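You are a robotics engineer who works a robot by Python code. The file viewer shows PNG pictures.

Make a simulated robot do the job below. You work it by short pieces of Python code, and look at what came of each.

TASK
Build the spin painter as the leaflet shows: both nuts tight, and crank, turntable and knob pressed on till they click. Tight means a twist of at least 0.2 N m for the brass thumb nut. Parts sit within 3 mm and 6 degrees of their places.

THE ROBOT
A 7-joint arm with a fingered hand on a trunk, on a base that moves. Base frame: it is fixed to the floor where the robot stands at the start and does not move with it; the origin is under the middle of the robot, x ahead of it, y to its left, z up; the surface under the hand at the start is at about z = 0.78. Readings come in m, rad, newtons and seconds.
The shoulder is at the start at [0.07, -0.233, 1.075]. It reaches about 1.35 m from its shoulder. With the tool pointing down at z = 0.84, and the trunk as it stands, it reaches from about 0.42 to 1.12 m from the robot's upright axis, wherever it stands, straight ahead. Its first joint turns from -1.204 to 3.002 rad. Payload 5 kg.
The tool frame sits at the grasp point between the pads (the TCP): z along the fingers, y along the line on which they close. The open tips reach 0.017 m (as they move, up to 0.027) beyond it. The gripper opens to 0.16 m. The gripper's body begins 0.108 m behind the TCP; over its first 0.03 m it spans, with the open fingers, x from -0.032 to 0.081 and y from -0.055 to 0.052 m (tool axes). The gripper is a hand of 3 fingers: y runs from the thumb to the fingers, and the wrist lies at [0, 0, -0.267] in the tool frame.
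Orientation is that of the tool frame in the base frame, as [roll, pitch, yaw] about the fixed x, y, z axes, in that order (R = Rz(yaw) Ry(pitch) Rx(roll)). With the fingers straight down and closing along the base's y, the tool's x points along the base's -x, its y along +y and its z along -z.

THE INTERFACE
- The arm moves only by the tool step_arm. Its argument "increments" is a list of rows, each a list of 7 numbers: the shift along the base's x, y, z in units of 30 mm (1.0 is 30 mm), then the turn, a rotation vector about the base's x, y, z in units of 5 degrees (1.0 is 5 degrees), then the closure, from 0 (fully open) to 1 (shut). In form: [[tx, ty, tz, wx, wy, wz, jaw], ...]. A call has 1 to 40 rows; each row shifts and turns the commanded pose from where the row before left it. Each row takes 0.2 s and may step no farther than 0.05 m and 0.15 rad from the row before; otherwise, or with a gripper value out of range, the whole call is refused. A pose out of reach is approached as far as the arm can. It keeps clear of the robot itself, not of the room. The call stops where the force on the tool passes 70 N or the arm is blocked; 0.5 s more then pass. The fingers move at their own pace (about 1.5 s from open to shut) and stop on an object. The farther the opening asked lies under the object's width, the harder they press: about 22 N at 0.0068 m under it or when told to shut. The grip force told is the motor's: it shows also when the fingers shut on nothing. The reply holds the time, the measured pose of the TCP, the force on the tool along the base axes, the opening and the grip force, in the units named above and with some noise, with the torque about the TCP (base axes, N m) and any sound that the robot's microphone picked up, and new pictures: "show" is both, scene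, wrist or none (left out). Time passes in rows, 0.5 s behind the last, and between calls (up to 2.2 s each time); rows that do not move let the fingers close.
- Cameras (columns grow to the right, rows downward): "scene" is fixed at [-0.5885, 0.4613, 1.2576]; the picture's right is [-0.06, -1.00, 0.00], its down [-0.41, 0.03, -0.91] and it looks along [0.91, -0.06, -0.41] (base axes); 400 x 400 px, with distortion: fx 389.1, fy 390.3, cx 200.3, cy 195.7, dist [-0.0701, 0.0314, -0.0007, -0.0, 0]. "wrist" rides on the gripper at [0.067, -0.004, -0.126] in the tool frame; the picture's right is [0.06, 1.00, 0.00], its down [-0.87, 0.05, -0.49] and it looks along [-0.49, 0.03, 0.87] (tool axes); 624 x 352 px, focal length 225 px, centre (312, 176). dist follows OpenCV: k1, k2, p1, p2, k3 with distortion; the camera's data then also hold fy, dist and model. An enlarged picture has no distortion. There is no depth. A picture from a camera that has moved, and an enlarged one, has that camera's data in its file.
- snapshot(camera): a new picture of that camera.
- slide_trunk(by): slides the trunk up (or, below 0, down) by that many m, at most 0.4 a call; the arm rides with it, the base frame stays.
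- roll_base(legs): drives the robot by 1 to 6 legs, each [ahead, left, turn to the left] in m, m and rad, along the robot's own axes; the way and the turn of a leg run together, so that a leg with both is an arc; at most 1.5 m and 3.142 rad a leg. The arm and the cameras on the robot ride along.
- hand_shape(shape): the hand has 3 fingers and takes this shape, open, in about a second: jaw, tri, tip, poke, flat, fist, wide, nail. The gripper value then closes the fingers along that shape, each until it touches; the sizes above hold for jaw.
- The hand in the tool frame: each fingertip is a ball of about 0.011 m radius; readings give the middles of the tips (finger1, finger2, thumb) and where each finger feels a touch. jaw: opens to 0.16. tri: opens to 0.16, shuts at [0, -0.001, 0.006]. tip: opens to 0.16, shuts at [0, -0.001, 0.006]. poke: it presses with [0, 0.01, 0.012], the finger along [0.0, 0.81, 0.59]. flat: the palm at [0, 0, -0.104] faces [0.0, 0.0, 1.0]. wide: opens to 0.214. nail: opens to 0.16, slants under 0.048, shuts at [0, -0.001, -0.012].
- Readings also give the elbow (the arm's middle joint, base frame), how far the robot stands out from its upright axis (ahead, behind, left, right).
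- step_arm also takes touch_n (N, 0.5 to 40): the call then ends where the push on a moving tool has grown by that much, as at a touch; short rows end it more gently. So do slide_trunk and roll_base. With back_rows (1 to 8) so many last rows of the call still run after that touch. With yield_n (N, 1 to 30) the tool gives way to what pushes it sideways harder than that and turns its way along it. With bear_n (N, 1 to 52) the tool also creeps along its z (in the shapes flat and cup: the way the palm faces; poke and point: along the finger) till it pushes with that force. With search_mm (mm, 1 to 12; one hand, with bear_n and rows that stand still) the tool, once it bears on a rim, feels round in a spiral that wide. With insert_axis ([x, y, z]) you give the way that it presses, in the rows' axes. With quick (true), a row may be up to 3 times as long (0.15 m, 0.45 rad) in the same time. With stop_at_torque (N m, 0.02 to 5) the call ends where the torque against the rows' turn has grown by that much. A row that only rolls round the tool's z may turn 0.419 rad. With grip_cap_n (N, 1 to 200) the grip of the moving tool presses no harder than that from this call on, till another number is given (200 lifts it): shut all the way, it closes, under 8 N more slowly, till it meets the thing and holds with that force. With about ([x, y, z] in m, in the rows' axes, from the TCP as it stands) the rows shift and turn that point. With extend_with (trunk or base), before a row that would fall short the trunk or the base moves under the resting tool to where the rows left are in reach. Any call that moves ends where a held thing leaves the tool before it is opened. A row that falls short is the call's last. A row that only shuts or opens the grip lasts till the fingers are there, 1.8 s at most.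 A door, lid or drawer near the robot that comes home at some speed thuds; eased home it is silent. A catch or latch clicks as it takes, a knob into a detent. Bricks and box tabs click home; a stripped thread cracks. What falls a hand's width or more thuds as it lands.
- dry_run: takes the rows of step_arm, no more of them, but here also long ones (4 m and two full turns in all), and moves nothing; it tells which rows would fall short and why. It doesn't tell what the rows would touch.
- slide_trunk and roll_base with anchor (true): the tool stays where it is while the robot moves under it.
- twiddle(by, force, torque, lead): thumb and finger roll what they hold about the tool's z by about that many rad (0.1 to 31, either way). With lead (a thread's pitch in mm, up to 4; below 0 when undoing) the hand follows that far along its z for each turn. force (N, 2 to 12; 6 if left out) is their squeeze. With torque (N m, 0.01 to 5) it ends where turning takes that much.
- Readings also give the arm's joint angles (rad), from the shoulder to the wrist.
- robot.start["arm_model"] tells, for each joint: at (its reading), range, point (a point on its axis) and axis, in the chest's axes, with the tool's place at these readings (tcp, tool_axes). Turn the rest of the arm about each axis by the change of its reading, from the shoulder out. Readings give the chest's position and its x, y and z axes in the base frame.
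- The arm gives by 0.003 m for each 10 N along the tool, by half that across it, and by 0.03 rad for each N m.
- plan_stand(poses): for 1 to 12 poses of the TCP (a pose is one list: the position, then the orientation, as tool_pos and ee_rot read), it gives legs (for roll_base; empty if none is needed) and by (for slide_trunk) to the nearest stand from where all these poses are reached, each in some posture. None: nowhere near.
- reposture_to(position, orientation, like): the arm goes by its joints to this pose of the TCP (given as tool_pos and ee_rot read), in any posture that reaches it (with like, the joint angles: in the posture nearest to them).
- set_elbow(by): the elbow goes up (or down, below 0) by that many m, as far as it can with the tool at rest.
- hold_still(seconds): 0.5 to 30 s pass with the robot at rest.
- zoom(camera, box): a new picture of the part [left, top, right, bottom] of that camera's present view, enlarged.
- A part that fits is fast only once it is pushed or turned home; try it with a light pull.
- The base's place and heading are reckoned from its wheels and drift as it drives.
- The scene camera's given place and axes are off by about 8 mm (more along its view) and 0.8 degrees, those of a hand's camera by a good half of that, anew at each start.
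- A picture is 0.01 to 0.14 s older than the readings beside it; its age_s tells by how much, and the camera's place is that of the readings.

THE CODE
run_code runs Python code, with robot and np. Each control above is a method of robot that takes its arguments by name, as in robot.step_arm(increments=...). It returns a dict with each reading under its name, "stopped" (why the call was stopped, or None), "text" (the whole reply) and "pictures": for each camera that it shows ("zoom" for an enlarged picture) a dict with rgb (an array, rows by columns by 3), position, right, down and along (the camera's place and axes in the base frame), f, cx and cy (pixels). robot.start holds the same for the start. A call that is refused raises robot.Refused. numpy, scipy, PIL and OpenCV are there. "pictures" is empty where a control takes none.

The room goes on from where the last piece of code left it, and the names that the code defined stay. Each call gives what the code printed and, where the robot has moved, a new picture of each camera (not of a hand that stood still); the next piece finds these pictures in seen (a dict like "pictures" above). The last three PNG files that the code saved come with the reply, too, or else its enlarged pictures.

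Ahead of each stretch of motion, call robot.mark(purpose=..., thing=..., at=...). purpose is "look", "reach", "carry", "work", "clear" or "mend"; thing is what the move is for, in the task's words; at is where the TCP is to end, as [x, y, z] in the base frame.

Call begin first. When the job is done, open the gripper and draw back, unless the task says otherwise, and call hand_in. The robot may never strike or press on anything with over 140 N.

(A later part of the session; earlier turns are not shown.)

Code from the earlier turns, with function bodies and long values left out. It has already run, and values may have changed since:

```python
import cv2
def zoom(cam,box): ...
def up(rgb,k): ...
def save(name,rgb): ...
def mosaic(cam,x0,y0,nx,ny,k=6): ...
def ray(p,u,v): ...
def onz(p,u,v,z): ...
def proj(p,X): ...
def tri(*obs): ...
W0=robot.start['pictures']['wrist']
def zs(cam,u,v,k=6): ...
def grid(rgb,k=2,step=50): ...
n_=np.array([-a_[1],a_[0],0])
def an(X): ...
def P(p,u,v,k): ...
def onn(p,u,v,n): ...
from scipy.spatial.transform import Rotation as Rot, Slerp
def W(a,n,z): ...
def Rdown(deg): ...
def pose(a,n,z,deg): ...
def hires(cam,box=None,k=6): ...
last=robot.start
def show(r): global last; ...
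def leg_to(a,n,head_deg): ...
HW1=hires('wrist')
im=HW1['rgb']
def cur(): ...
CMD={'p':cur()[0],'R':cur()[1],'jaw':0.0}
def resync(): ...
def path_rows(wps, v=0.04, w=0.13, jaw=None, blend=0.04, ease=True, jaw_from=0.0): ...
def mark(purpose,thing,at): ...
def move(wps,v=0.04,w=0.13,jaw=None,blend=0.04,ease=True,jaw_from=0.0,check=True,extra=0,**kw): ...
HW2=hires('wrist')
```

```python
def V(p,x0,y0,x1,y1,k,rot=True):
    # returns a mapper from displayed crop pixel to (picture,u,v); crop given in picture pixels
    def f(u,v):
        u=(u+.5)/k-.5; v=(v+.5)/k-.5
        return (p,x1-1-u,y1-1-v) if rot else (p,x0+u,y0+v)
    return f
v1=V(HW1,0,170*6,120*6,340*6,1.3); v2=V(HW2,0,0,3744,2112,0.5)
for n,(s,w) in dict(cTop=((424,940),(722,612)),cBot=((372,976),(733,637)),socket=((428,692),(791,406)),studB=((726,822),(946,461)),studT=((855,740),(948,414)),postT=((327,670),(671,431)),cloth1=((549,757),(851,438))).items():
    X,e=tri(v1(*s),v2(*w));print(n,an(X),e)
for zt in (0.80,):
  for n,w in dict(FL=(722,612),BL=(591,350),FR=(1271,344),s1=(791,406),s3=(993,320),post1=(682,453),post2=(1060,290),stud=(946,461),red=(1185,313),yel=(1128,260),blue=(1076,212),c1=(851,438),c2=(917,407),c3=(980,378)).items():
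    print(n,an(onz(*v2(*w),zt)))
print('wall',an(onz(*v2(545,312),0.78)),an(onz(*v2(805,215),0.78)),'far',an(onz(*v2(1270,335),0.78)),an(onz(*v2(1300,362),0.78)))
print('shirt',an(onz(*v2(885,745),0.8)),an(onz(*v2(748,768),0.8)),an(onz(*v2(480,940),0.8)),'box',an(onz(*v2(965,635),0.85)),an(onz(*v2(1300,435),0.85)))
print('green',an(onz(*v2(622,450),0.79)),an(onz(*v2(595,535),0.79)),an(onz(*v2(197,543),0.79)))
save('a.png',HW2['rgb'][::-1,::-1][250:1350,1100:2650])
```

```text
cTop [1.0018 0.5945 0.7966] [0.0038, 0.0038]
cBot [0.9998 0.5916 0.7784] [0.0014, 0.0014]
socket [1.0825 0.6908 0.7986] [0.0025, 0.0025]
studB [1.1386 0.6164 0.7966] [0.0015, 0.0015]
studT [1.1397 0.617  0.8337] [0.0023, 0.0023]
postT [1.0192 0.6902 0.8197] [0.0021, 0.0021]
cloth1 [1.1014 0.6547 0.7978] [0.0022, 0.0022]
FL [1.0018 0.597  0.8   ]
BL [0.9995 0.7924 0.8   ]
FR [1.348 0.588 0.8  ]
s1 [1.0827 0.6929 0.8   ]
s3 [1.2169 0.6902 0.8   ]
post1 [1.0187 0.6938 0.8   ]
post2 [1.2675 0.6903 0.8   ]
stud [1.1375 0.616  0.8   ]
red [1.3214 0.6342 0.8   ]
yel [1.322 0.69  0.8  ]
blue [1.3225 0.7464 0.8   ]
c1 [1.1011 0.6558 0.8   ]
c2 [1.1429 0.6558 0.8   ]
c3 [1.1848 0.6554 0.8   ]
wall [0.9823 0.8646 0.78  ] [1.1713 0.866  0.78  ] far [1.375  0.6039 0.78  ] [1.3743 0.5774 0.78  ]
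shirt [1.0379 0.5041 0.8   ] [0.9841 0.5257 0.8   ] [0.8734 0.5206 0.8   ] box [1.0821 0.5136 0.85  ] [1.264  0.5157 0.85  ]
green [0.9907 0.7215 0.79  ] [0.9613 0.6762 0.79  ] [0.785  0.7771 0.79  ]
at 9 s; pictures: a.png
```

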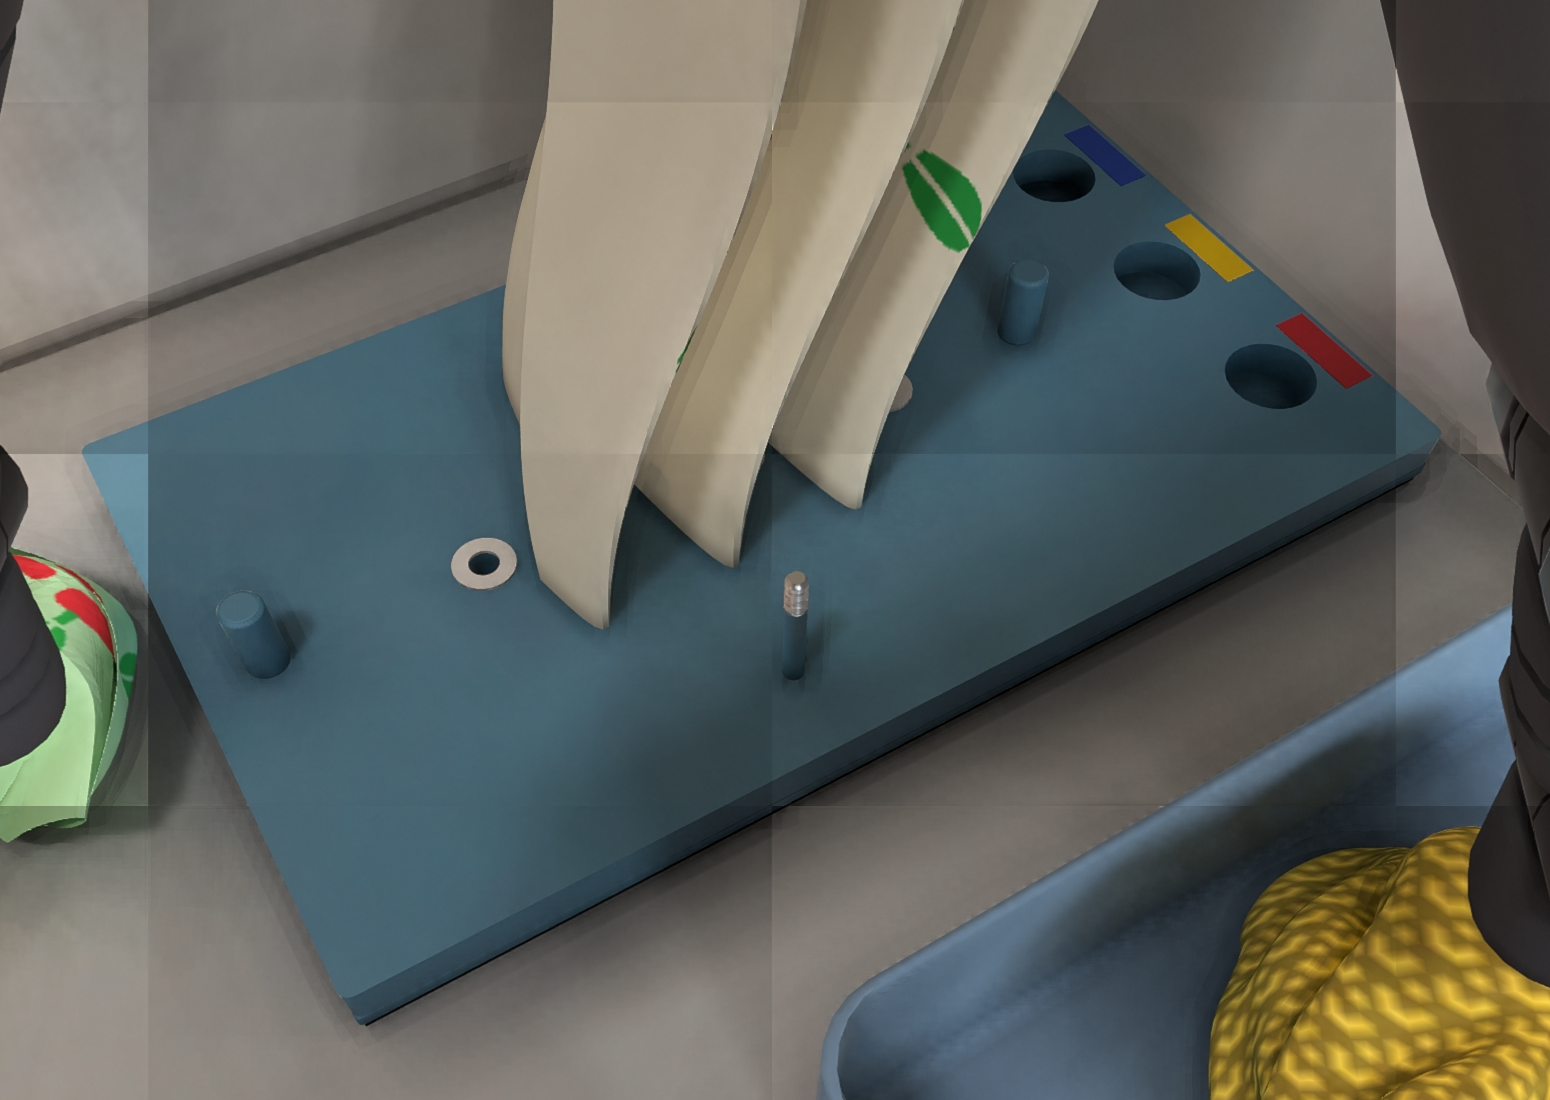

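```python
def lean(R,deg,axis): return Rot.from_rotvec(np.radians(deg)*np.array(axis))*R
mark('reach','base plate',W(1.055,0.693,0.85))
r=show(robot.hand_shape(shape='wide'));print(r['fingertips'])
R1=lean(Rdown(0),-20,n_); print(an(R1.as_matrix()[:,2]))
move([(W(1.045,0.65,0.92),lean(Rdown(8),-16,n_)),(W(1.055,0.693,0.85),R1)],blend=0.06)
save('a.png',up(zs('scene',243,105,4)['rgb'],2))
```

```text
t 10.1 stop: None | tcp(a,n,z) [1.0591 0.5    0.9707] z-axis [ 0.003 -0.003 -1.   ] look 55.1 | F [0.1 0.2 1.5] T [-0.01  0.03  0.  ] w 0.2133 g 0.2
   q [2.435, 0.698, -2.262, 1.916, -1.299, 0.56, 1.412] elbow [1.24 0.11 1.4 ]
[[0.0157, 0.1181, -0.0109], [-0.0152, 0.1183, -0.0111], [-0.0001, -0.1184, -0.0155]]
[ 0.342   0.     -0.9397]
t 12.7 stop: None | tcp(a,n,z) [1.054  0.6918 0.8495] z-axis [ 0.344 -0.006 -0.939] look 0.4 | F [-0.4  0.1  0.7] T [-0.    0.01 -0.01] w 0.2123 g 0.0
   q [2.145, 0.286, -2.349, 1.503, -1.304, 0.347, 2.335] elbow [1.09 0.33 1.35]
   >> joints allow a turn about the tool's z of: [0.698, -5.411]
   err mm [-1.  -1.2 -0.5] deg 0.53
at 13 s; pictures: scene, wrist, a.png
```

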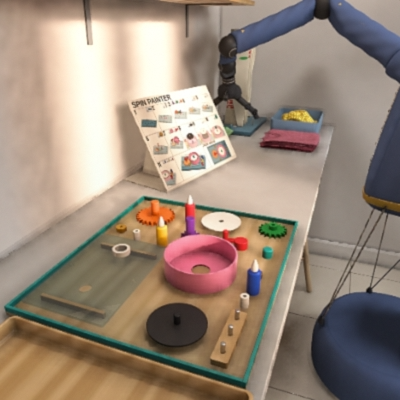

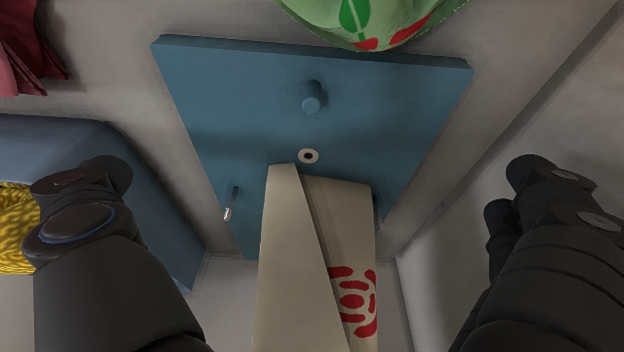

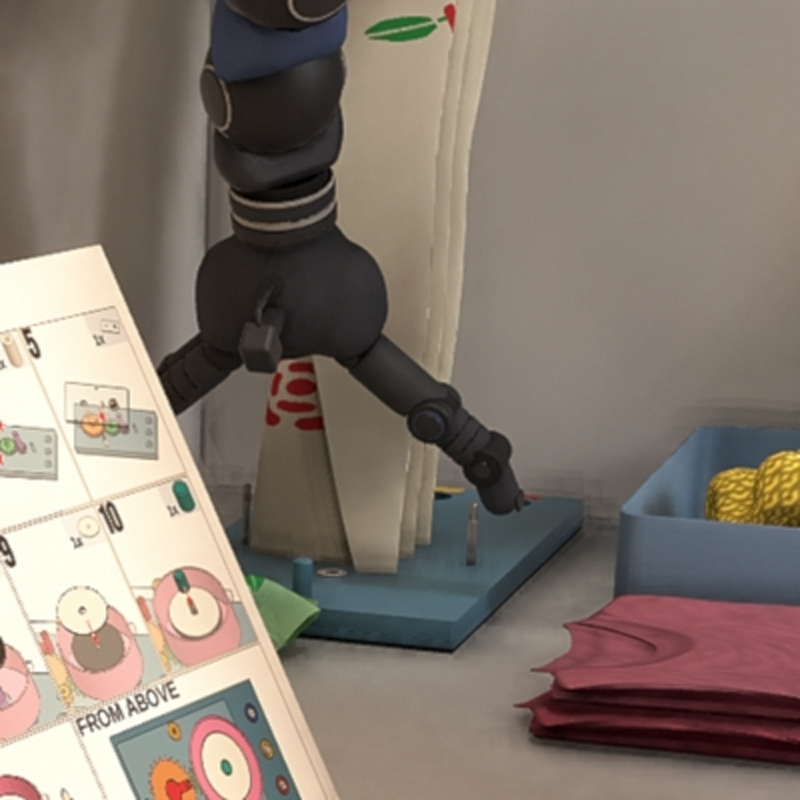

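```python
HW3=hires('wrist',[104,0,520,293.34]);save('b.png',cv2.resize(HW3['rgb'],None,fx=0.6,fy=0.6,interpolation=cv2.INTER_AREA)[::-1,::-1])
r=move([(W(1.115,0.693,0.85),None)],v=0.005,ease=False,touch_n=1.2)
save('a.png',up(zs('scene',243,105,4)['rgb'],2))
```

```text
t 15.5 stop: None | tcp(a,n,z) [1.1152 0.6898 0.8512] z-axis [ 0.343 -0.004 -0.939] look 0.4 | F [0.3 0.3 0.2] T [0.   0.02 0.03] w 0.2123 g 0.0
   q [2.152, 0.34, -2.393, 1.473, -1.286, 0.337, 2.251] elbow [1.12 0.31 1.34]
   >> joints allow a turn about the tool's z of: [0.698, -5.236]
   err mm [ 0.2 -3.2  1.2] deg 0.45
at 16 s; pictures: scene, wrist, b.png, a.png
```

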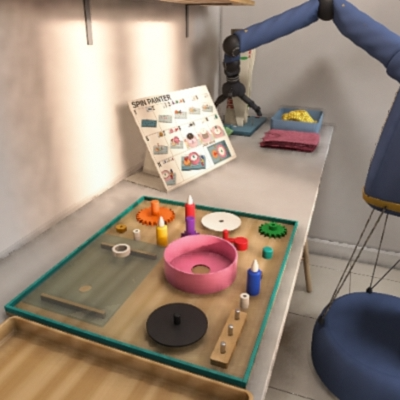

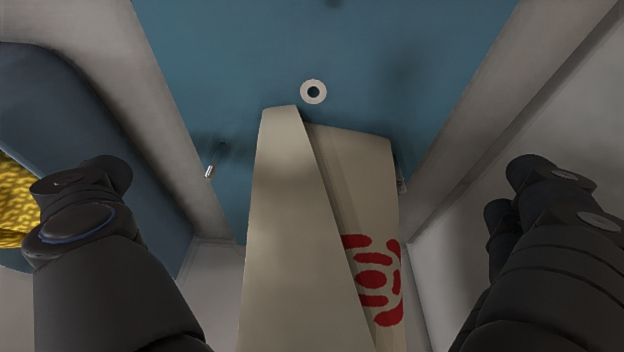

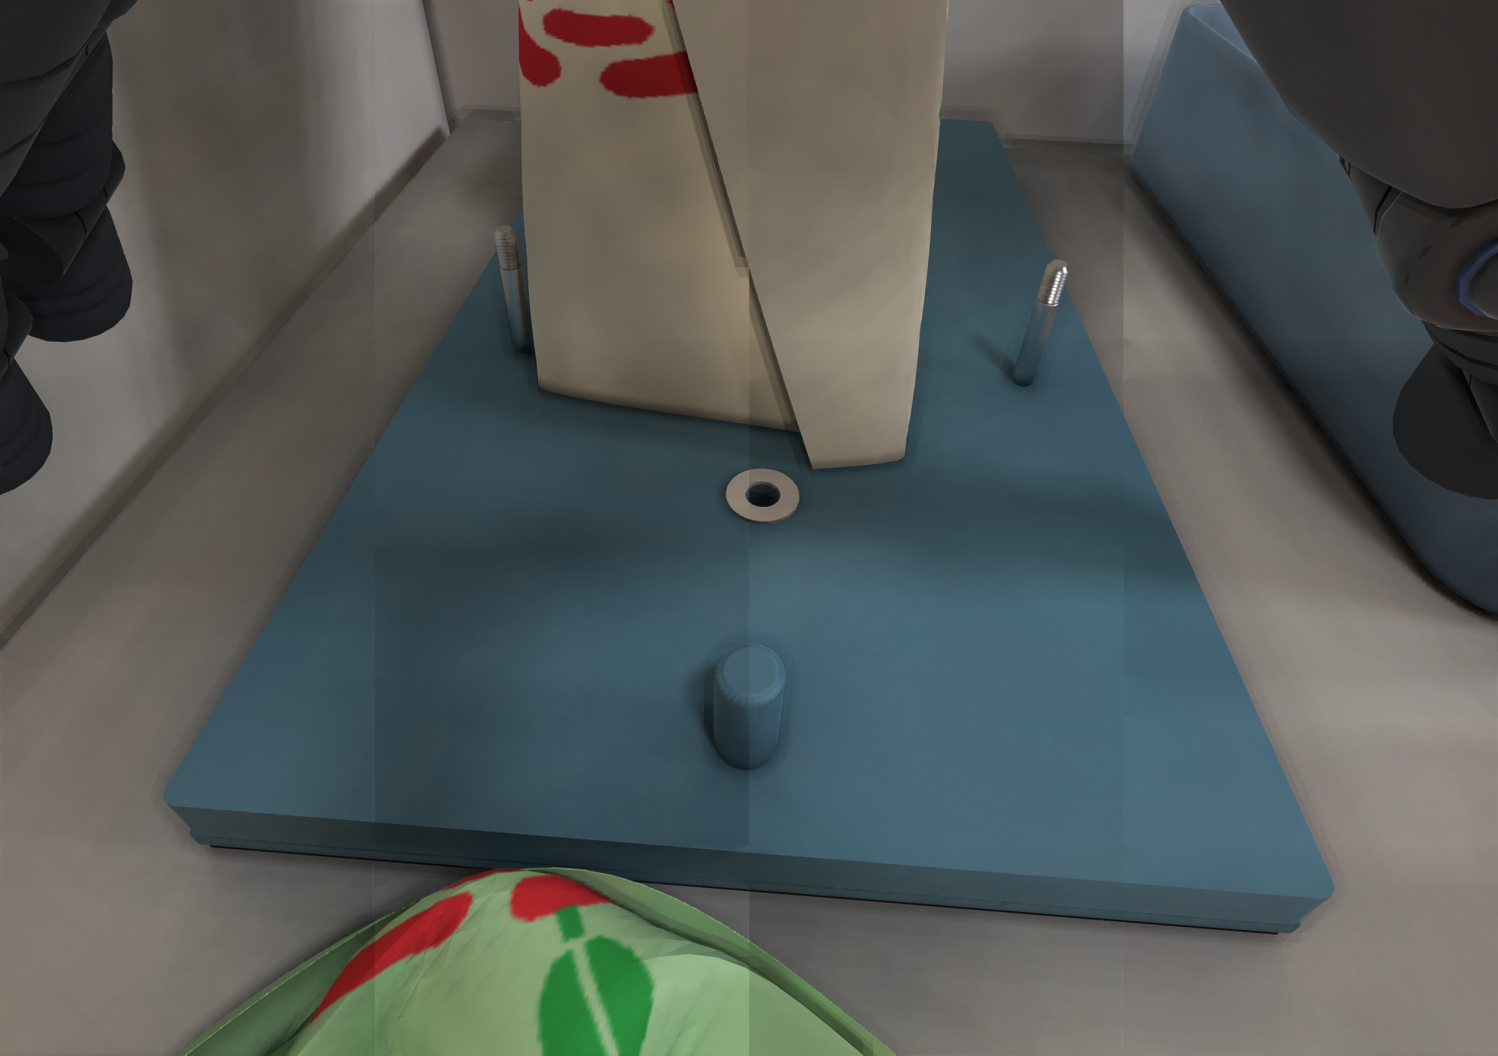

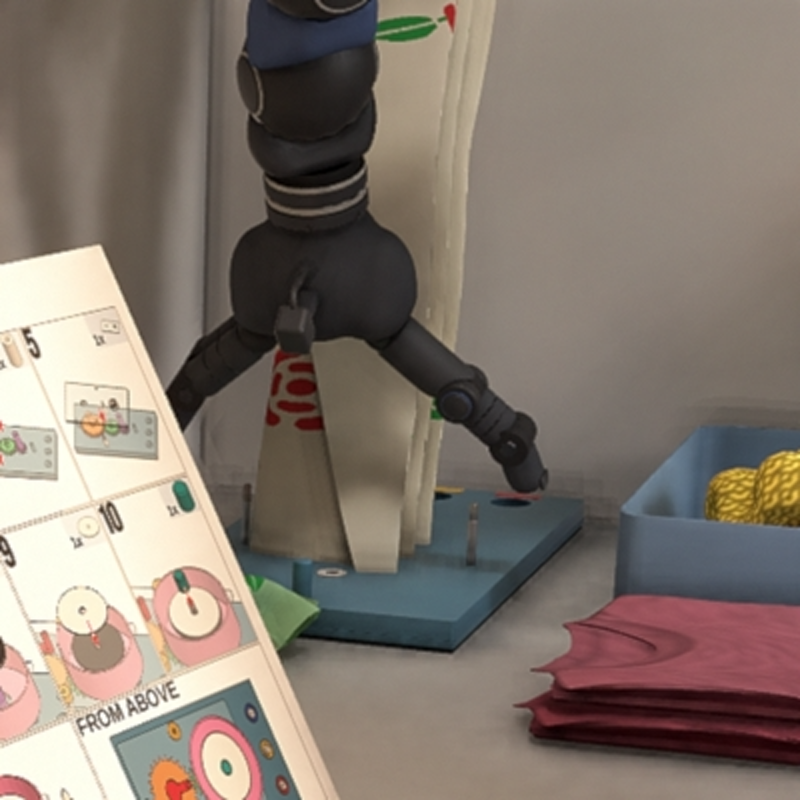

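```python
h,w=HW3['rgb'].shape[:2]; v3=V(HW3,0,0,w,h,0.6)
for n,(s,w3) in dict(FL=((722,612),(1335,897)),BL=((591,350),(163,803)),socket=((791,406),(762,494)),studT=((948,414),(1057,267)),postT=((671,431),(750,670)),c1=((851,438),(905,457))).items():
    X,e=tri(v2(*s),v3(*w3));print(n,an(X),e, an(onz(*v3(*w3),0.799)))
for q in [(1335,897),(1120,405),(993,123),(163,803),(374,452),(495,258),(1022,378),(522,350)]: print(an(onz(*v3(*q),0.799)))
r=move([(W(1.15,0.694,0.85),None)],v=0.005,ease=False,touch_n=1.2)
save('a.png',up(zs('scene',243,85,3)['rgb'],2))
```

```text
FL [1.0028 0.5931 0.8079] [0.0004, 0.0004] [1.0067 0.5872 0.799 ]
BL [1.0013 0.7805 0.8116] [0.0015, 0.0015] [1.0075 0.7909 0.799 ]
socket [1.0822 0.6876 0.8082] [0.0016, 0.0016] [1.0932 0.6886 0.799 ]
studT [1.1377 0.6153 0.8423] [0.0014, 0.0014] [1.2194 0.5856 0.799 ]
postT [1.0211 0.6872 0.8287] [0.0024, 0.0024] [1.0424 0.6886 0.799 ]
c1 [1.1005 0.6522 0.8066] [0.0013, 0.0013] [1.1104 0.6509 0.799 ]
[1.0067 0.5872 0.799 ]
[1.1388 0.5856 0.799 ]
[1.3643 0.5847 0.799 ]
[1.0075 0.7909 0.799 ]
[1.0995 0.7914 0.799 ]
[1.2032 0.7904 0.799 ]
[1.1493 0.6121 0.799 ]
[1.1485 0.7655 0.799 ]
t 17.5 stop: None | tcp(a,n,z) [1.1468 0.6929 0.8507] z-axis [ 0.343 -0.004 -0.939] look 0.4 | F [-0.1 -0.6 -0.4] T [ 0.03 -0.03  0.01] w 0.2123 g 0.1
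   q [2.152, 0.365, -2.421, 1.445, -1.272, 0.335, 2.203] elbow [1.13 0.3  1.34]
   >> joints allow a turn about the tool's z of: [0.873, -5.236]
   err mm [-3.2 -1.1  0.7] deg 0.45
at 18 s; pictures: scene, wrist, a.png
```

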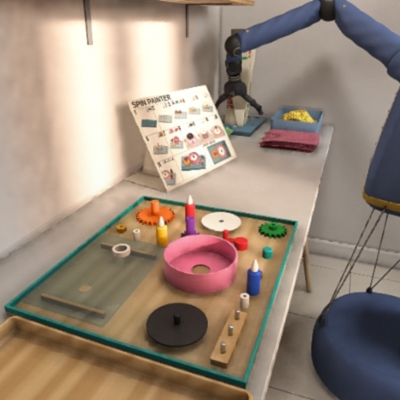

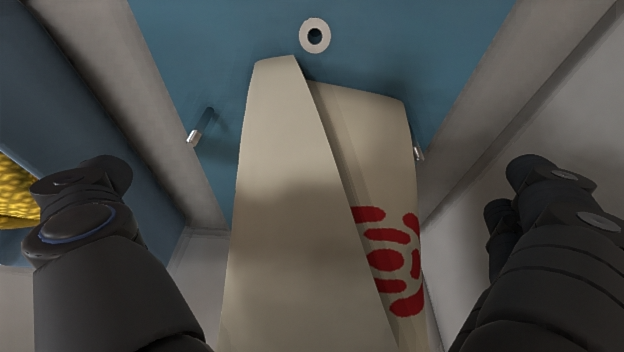

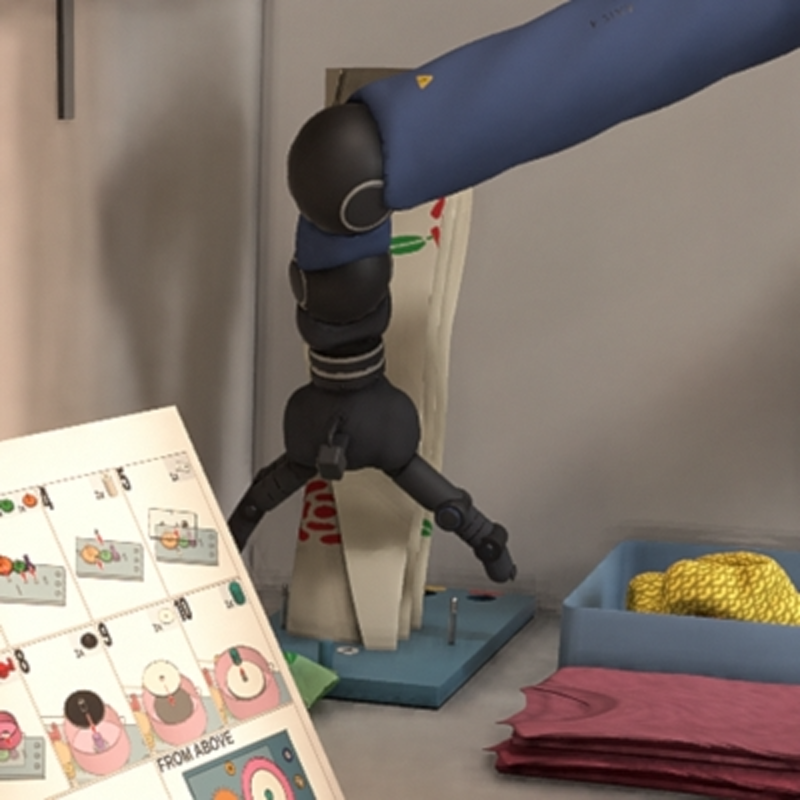

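```python
HW4=hires('wrist',[104,0,520,234.67]);save('b.png',cv2.resize(HW4['rgb'],None,fx=0.7,fy=0.7,interpolation=cv2.INTER_AREA)[::-1,::-1])
# nominal mount of the wrist camera
def camR(p):
    M=np.c_[p['right'],p['down'],p['along']]; U,_,Vt=np.linalg.svd(M); return U@Vt
p,R=cur(); print(R.inv().apply(HW4['position']-p), R.as_matrix().T@camR(HW4))
p,R=np.array(robot.start['tool_pos']),Rot.from_euler('xyz',robot.start['ee_rot']); print(R.inv().apply(W0['position']-p), R.as_matrix().T@camR(W0))
```

```text
[ 0.0652 -0.0035 -0.1248] [[ 0.0639 -0.8694 -0.49  ]
 [ 0.998   0.0555  0.0316]
 [-0.0002 -0.491   0.8711]]
[ 0.0676 -0.0051 -0.1253] [[ 0.0631 -0.8683 -0.492 ]
 [ 0.998   0.0551  0.0307]
 [ 0.0004 -0.493   0.87  ]]
at 18 s; pictures: b.png
```

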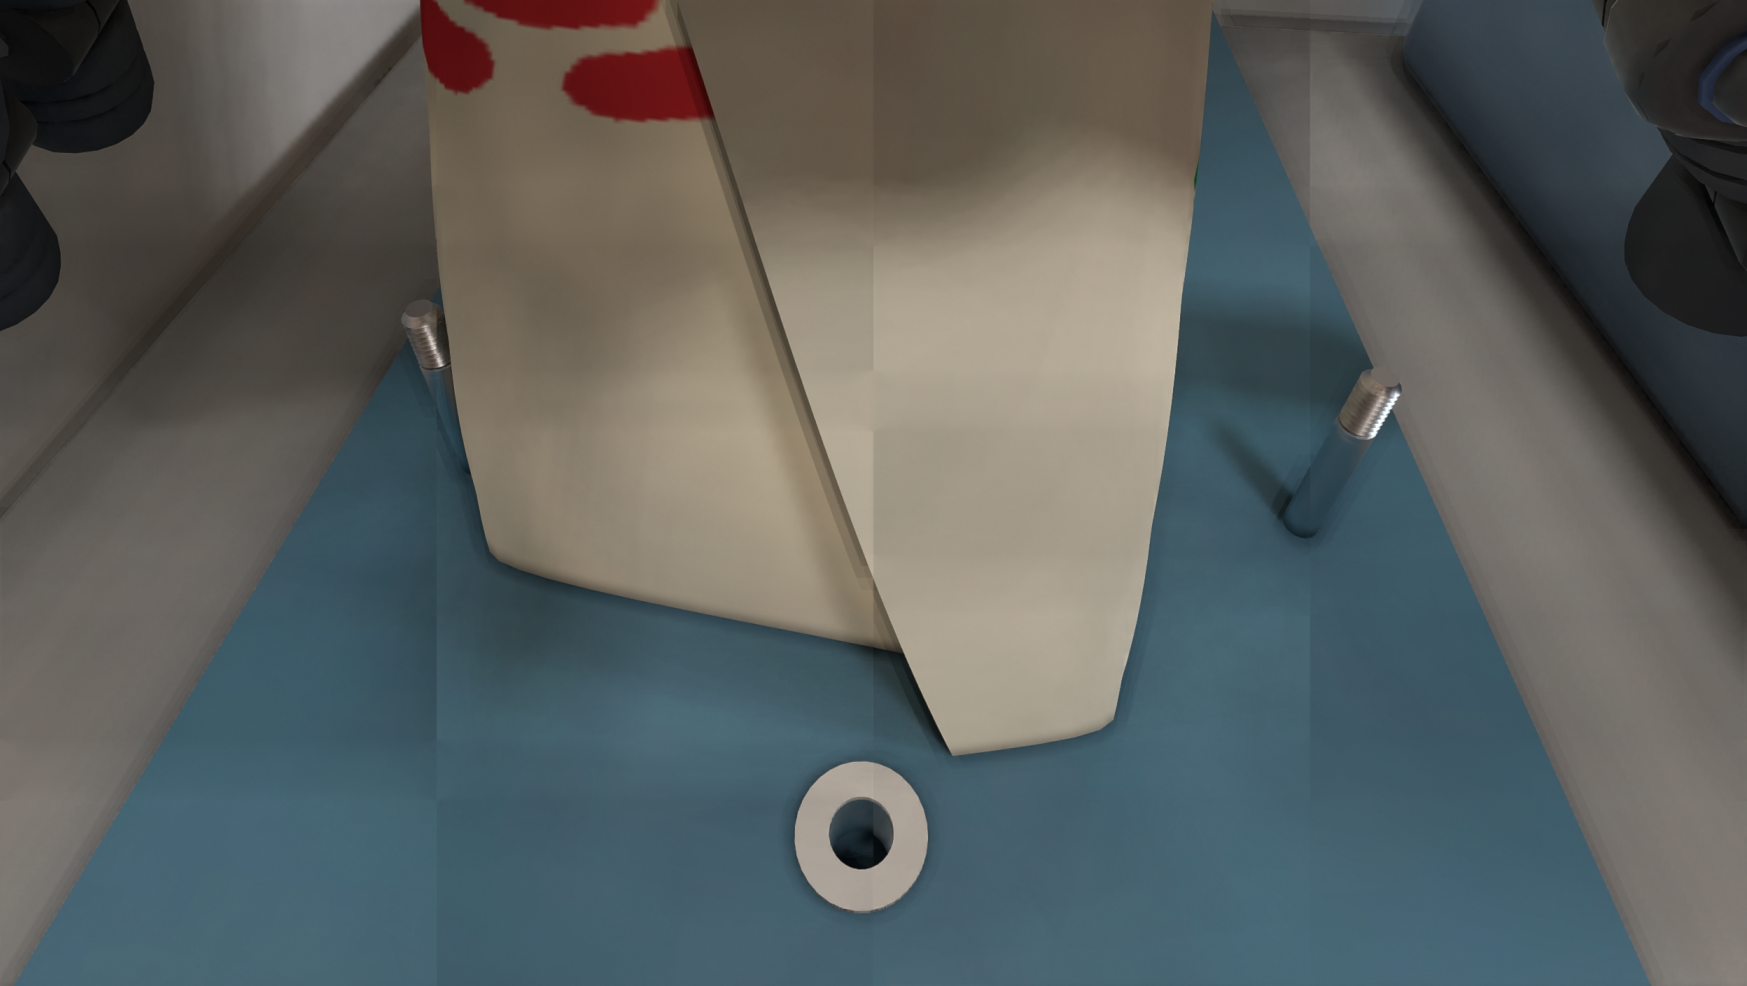

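```python
for i in range(3):
    z=zs('wrist',300,100);print(z['position'],z['along'],z['age_s'])
print(seen['wrist']['position'],last['pictures']['wrist']['position'] if 'wrist' in last['pictures'] else None)
from scipy.optimize import least_squares
h,w=HW4['rgb'].shape[:2]; v4=V(HW4,0,0,w,h,0.7)
OBS={'FL':[v1(424,940),v2(722,612),v3(1335,897)],'BL':[v2(591,350),v3(163,803)],'FR':[v2(1271,344),v3(993,123)],
 'socket':[v1(428,692),v2(791.5,406.5),v3(762.5,494.5),v4(861,836)],'studT':[v1(855,740),v2(948,414),v3(1057,267),v4(1381,379)],
 'stud2T':[v1(513,448),v3(505,232),v4(420,310)],'postT':[v1(327,668),v2(670,429),v3(750,669)],'c0':[v1(479,713),v2(820,414),v3(813,468),v4(953,755)]}
CAL={'r':np.zeros(3),'t':np.zeros(3)}
def corr(p,r=None,t=None):
    r=CAL['r'] if r is None else r; t=CAL['t'] if t is None else t
    M=camR(p); M2=M@Rot.from_rotvec(r).as_matrix(); q=dict(p)
    q['position']=np.array(p['position'])+M@t; q['right'],q['down'],q['along']=M2.T
    return q
def ba(OBS):
    names=list(OBS); X0=np.array([tri(*OBS[n])[0] for n in names])
    def res(x):
        out=[x[:3]/np.radians(0.4),x[3:6]/0.004]
        for i,n in enumerate(names):
            X=x[6+3*i:9+3*i]
            for p,u,v in OBS[n]:
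                q=corr(p,x[:3],x[3:6]); d=np.linalg.norm(X-q['position'])
                out.append((proj(q,X)[0]-[u,v])/np.hypot(2.0,0.0004*p['f']/d))
        return np.concatenate(out)
    s=least_squares(res,np.r_[np.zeros(6),X0.ravel()],x_scale=0.001)
    sd=np.sqrt(np.diag(np.linalg.inv(s.jac.T@s.jac)))
    print('rot deg',np.degrees(s.x[:3]),np.degrees(sd[:3]),'t mm',s.x[3:6]*1000,sd[3:6]*1000,'rms',np.sqrt(np.mean(s.fun**2)))
    for i,n in enumerate(names): print(n,an(s.x[6+3*i:9+3*i]),(sd[6+3*i:9+3*i]*1000).round(1))
    return s.x
x=ba(OBS); save('a.png',np.zeros((8,8,3),np.uint8))
```

```text
[1.2348 0.195  0.9456] [ 0.7035 -0.2864 -0.6505] 0.084
[1.2348 0.195  0.9456] [ 0.7035 -0.2864 -0.6505] 0.084
[1.2348 0.195  0.9456] [ 0.7035 -0.2864 -0.6505] 0.084
[1.2348 0.195  0.9456] None
rot deg [-0.4228  0.0528 -0.3069] [0.1414 0.0907 0.0607] t mm [-1.6419 -6.0195 -5.2668] [1.3426 2.603  2.9892] rms 1.0656677270231414
FL [0.9985 0.5887 0.8039] [0.9 1.7 3.7]
BL [0.9969 0.7826 0.8065] [1.3 1.7 4. ]
FR [1.3482 0.5854 0.8036] [1.1 1.7 3.9]
socket [1.0803 0.687  0.8043] [0.9 1.7 3.8]
studT [1.1371 0.613  0.8396] [0.8 1.7 3.8]
stud2T [1.1318 0.7588 0.8441] [1.8 1.7 3.9]
postT [1.0175 0.6862 0.826 ] [1.  1.7 3.8]
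c0 [1.0919 0.6747 0.8034] [0.9 1.7 3.8]
at 18 s; pictures: a.png
```

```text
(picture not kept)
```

```python
mark('reach','base plate',W(1.172,0.687,0.789))
r=move([(W(1.172,0.6875,0.825),Rdown(-0.3))],v=0.02,w=0.1)
r=move([(W(1.172,0.6875,0.776),None)],v=0.004,ease=False,touch_n=3)
print(r['text'])
save('a.png',up(zs('scene',243,115,6)['rgb'],2))
```

```text
t 19.0 stop: None | tcp(a,n,z) [1.1689 0.6846 0.8275] z-axis [ 0.002 -0.006 -1.   ] look -0.5 | F [-0.2  0.1 -0.2] T [0.   0.02 0.05] w 0.2123 g 0.1
   q [2.073, 0.545, -2.3, 1.353, -1.227, 0.504, 2.051] elbow [1.21 0.26 1.29]
   >> joints allow a turn about the tool's z of: [1.047, -5.061]
   err mm [-3.1 -2.9  2.5] deg 0.4
t 22.0 stop: None | tcp(a,n,z) [1.1714 0.6844 0.7782] z-axis [ 0.001  0.004 -1.   ] look -0.5 | F [-0.8  0.8  2.8] T [0.26 0.02 0.05] w 0.2129 g 0.0
   q [2.012, 0.562, -2.283, 1.365, -1.187, 0.447, 2.07] elbow [1.22 0.27 1.26]
   >> touch: [[0.0139, 0.1175, -0.0019], [-0.0152, 0.1177, -0.0015], -] | joints allow a turn about the tool's z of: [1.047, -5.061]
   err mm [-0.6 -3.1  2.2] deg 0.27
t: 22.0
tool_pos: [1.3497, 0.137, 0.7782]
ee_rot: [3.138, 0.001, 2.706]
ft_force: [-0.4, 1.1, 2.8]
ft_torque: [0.25, -0.09, 0.05]
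gripper_width: 0.2129
grasp_force: 0.0
shape: wide
fingertips: [[0.0151, 0.1181, -0.0122], [-0.0146, 0.118, -0.0119], [-0.0001, -0.1184, -0.0155]]
touch: [[0.0139, 0.1175, -0.0019], [-0.0152, 0.1177, -0.0015], -]
joint angles: [2.012, 0.562, -2.283, 1.365, -1.187, 0.447, 2.07]
elbow: [1.2244, -0.2659, 1.2632]
joints allow a turn about the tool's z of: [1.047, -5.061]
trunk travel left (down, up): [-0.465, 0.475]
robot x, y, heading: [0.4954, -0.3453, 0.876]
stands out: [1.049, 0.28, 0.28, 0.616]
chest position: [0.5038, -0.3437, 1.0744]
chest axes: [[0.6372, 0.7707, -0.0049], [-0.7707, 0.6372, 0.004], [0.0062, 0.0012, 1.0]]
at 22 s; pictures: scene, wrist, a.png
```

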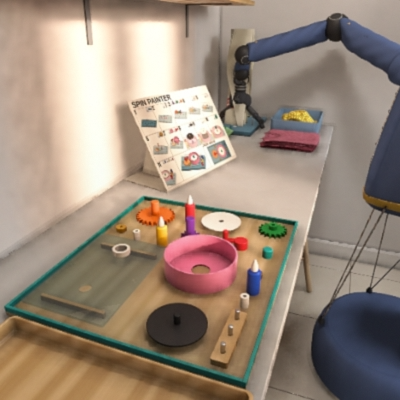

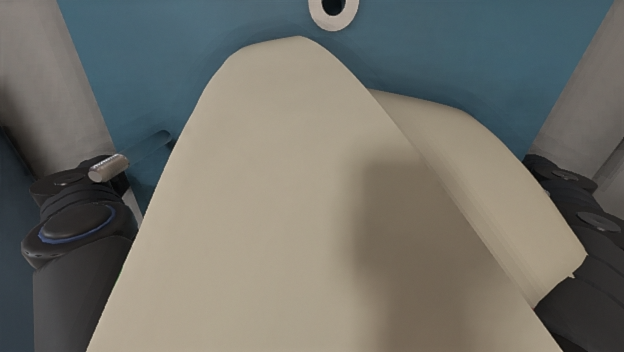

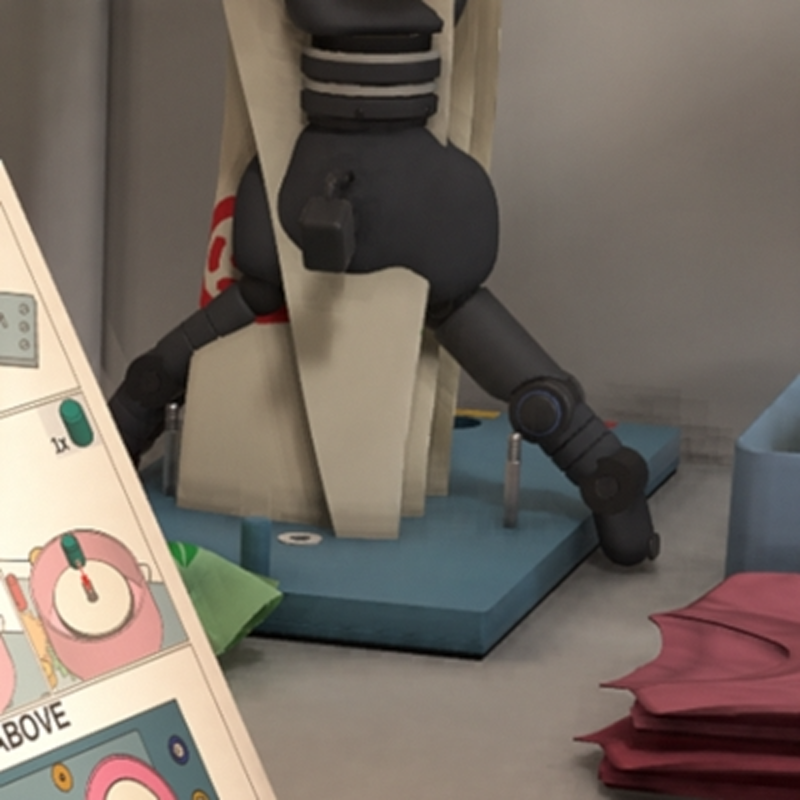

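```python
def grip(j,n=2,**kw):
    r=show(robot.step_arm(increments=[[0,0,0,0,0,0,float(j)]]*n,**kw)); CMD['jaw']=float(j); return r
def rel(da=0,dn=0,dz=0): return CMD['p']+W(da,dn,dz)
r=move([(rel(0,0.001,0.008),None)],v=0.008,ease=False)
r=grip(0.4,3);print(r['fingertips'])
save('a.png',up(zs('scene',243,115,6)['rgb'],2))
```

```text
t 22.9 stop: None | tcp(a,n,z) [1.1703 0.6864 0.7849] z-axis [-0.002 -0.003 -1.   ] look -0.3 | F [ 0.5 -0.2 -0.7] T [ 0.04 -0.01 -0.04] w 0.2133 g 0.1
   q [2.023, 0.555, -2.295, 1.36, -1.185, 0.463, 2.07] elbow [1.22 0.26 1.27]
   >> joints allow a turn about the tool's z of: [1.047, -5.061]
   err mm [-1.7 -2.1  0.9] deg 0.19
t 24.2 stop: None | tcp(a,n,z) [1.1695 0.6862 0.7864] z-axis [-0.002 -0.004 -1.   ] look -0.5 | F [ 0.1 -2.7  4.3] T [ 0.03  0.   -0.01] w 0.1983 g 21.7
   q [2.025, 0.555, -2.295, 1.358, -1.187, 0.466, 2.068] elbow [1.22 0.27 1.27]
   >> mean force: [-0.49, -1.34, 2.54] | touch: [[0.0151, 0.0976, -0.0145], [-0.0144, 0.0985, -0.0143], [0.0001, -0.1017, -0.0134]] | joints allow a turn about the tool's z of: [1.047, -5.061]
[[0.0154, 0.1078, -0.0046], [-0.0146, 0.1089, -0.0054], [-0.0001, -0.1117, -0.0089]]
at 24 s; pictures: scene, wrist, a.png
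```

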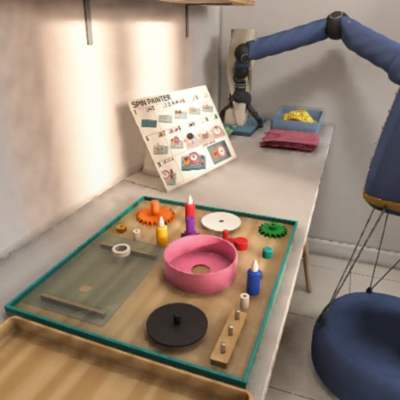

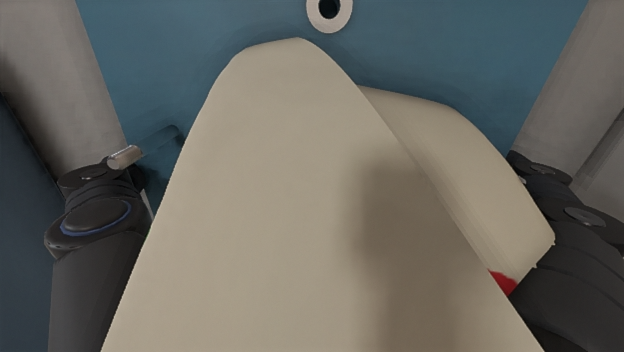

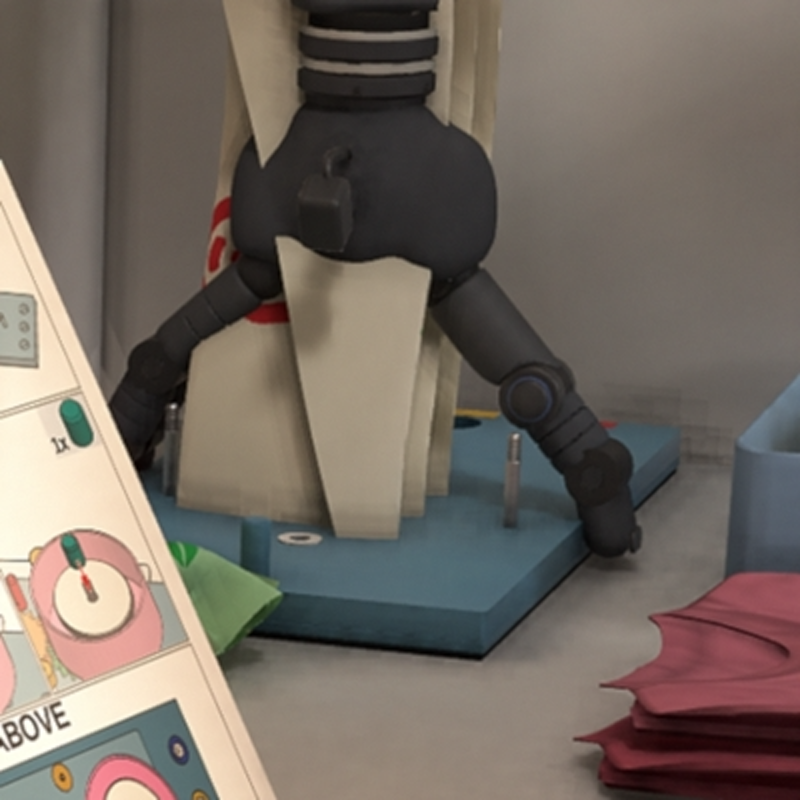

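```python
mark('carry','base plate',W(0.45,0.38,0.787))
r=move([(rel(0,0,0.012),None)],v=0.002,ease=False,extra=3)
print(r['fingertips'])
save('a.png',up(zs('scene',243,115,6)['rgb'],2))
```

```text
t 26.5 stop: None | tcp(a,n,z) [1.1705 0.6877 0.8039] z-axis [-0.   -0.03 -1.  ] look -0.5 | F [ 1.5  8.2 12.7] T [-1.06  0.02 -0.06] w 0.1942 g 19.1
   q [2.033, 0.529, -2.302, 1.319, -1.227, 0.51, 2.04] elbow [1.21 0.27 1.28]
   >> mean force: [3.07, 4.2, 9.76] | touch: [[0.0152, 0.0948, -0.0008], [-0.0148, 0.0948, 0.0011], [0.0004, -0.1018, 0.0058]] | joints allow a turn about the tool's z of: [1.047, -5.061]
   err mm [-1.5 -0.8  7.9] deg 1.71
[[0.0148, 0.1027, -0.0015], [-0.0148, 0.1027, -0.002], [-0.0006, -0.1025, -0.0029]]
at 26 s; pictures: scene, wrist, a.png
```

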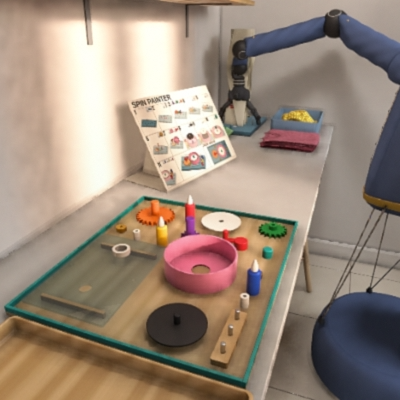

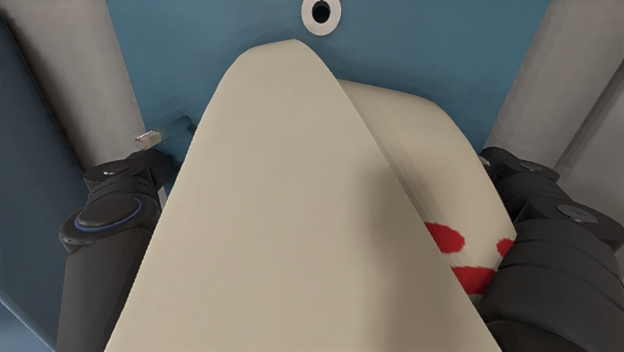

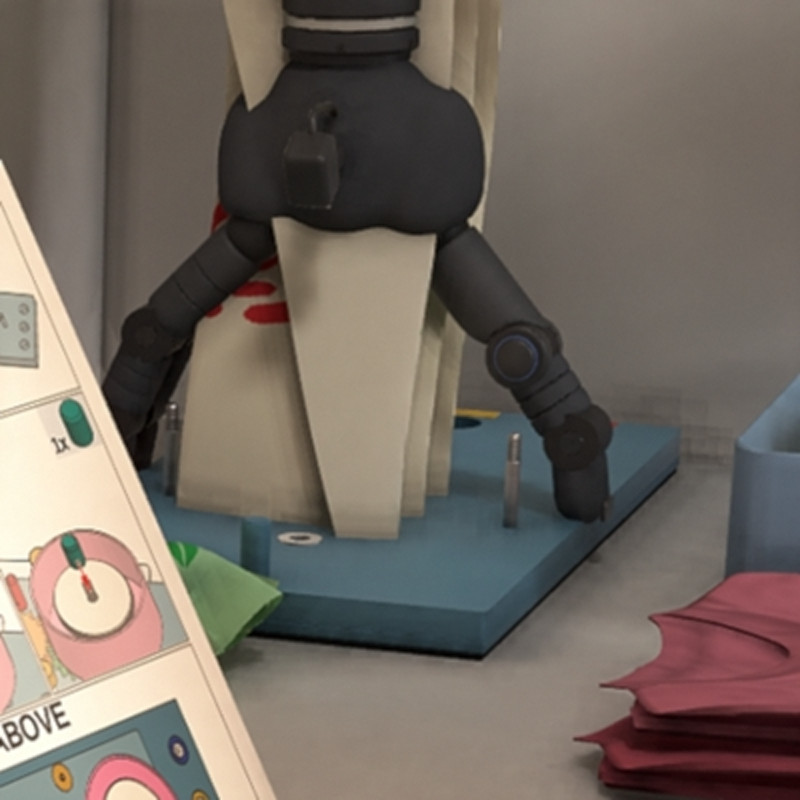

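```python
mark('mend','base plate',W(1.171,0.685,0.784))
r=grip(0.0,2)
r=move([(W(1.172,0.6865,0.784),Rdown(-0.3))],v=0.008,ease=False,touch_n=8)
r=grip(0.4,3);print(r['fingertips'])
Z0=zs('scene',243,125,6)
r=move([(rel(0,-0.007,0),None)],v=0.002,ease=False,touch_n=20,extra=2)
Z1=zs('scene',243,125,6)
save('a.png',up(np.hstack([Z0['rgb'],Z1['rgb']]),2))
```

```text
t 28.1 stop: None | tcp(a,n,z) [1.1706 0.6874 0.8038] z-axis [-0.002 -0.03  -1.   ] look -0.5 | F [-0.2  0.6  0.3] T [0.01 0.02 0.  ] w 0.2138 g 0.2
   q [2.033, 0.531, -2.299, 1.319, -1.229, 0.51, 2.039] elbow [1.21 0.27 1.28]
   >> mean force: [1.71, 2.97, 2.49] | joints allow a turn about the tool's z of: [1.047, -5.061]
t 29.0 stop: None | tcp(a,n,z) [1.1705 0.6843 0.7832] z-axis [-0.003 -0.005 -1.   ] look 0.1 | F [-0.3 -0.5 -0.3] T [-0.01  0.02  0.02] w 0.2138 g 0.1
   q [2.019, 0.564, -2.285, 1.363, -1.194, 0.459, 2.059] elbow [1.22 0.27 1.26]
   >> joints allow a turn about the tool's z of: [1.047, -5.061]
   err mm [-1.5 -2.2 -0.8] deg 0.48
t 30.4 stop: None | tcp(a,n,z) [1.1713 0.6841 0.7867] z-axis [-0.003 -0.005 -1.   ] look 0.1 | F [ 0.3 -0.2  2.8] T [-0.04 -0.02 -0.01] w 0.1992 g 22.4
   q [2.019, 0.562, -2.285, 1.36, -1.196, 0.461, 2.058] elbow [1.22 0.27 1.27]
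   >> mean force: [-0.01, -0.17, 2.19] | touch: [[0.0152, 0.0996, -0.0139], [-0.0152, 0.0997, -0.0143], [0.0002, -0.1, -0.0139]] | joints allow a turn about the tool's z of: [1.047, -5.061]
[[0.015, 0.1099, -0.0075], [-0.0141, 0.1102, -0.0067], [0.0002, -0.111, -0.0081]]
t 31.8 stop: None | tcp(a,n,z) [1.17   0.6808 0.7854] z-axis [-0.002 -0.011 -1.   ] look 0.1 | F [0.1 7.6 2.5] T [-0.24 -0.    0.  ] w 0.201 g 21.6
   q [2.023, 0.569, -2.283, 1.372, -1.201, 0.457, 2.059] elbow [1.23 0.26 1.27]
   >> mean force: [3.55, 6.47, 2.55] | touch: [[0.015, 0.1012, -0.0149], [-0.0152, 0.1011, -0.0152], [-0.0003, -0.0986, -0.0121]] | joints allow a turn about the tool's z of: [1.047, -5.061]
   err mm [-2.   1.3  1.4] deg 0.74
at 32 s; pictures: scene, wrist, a.png
```

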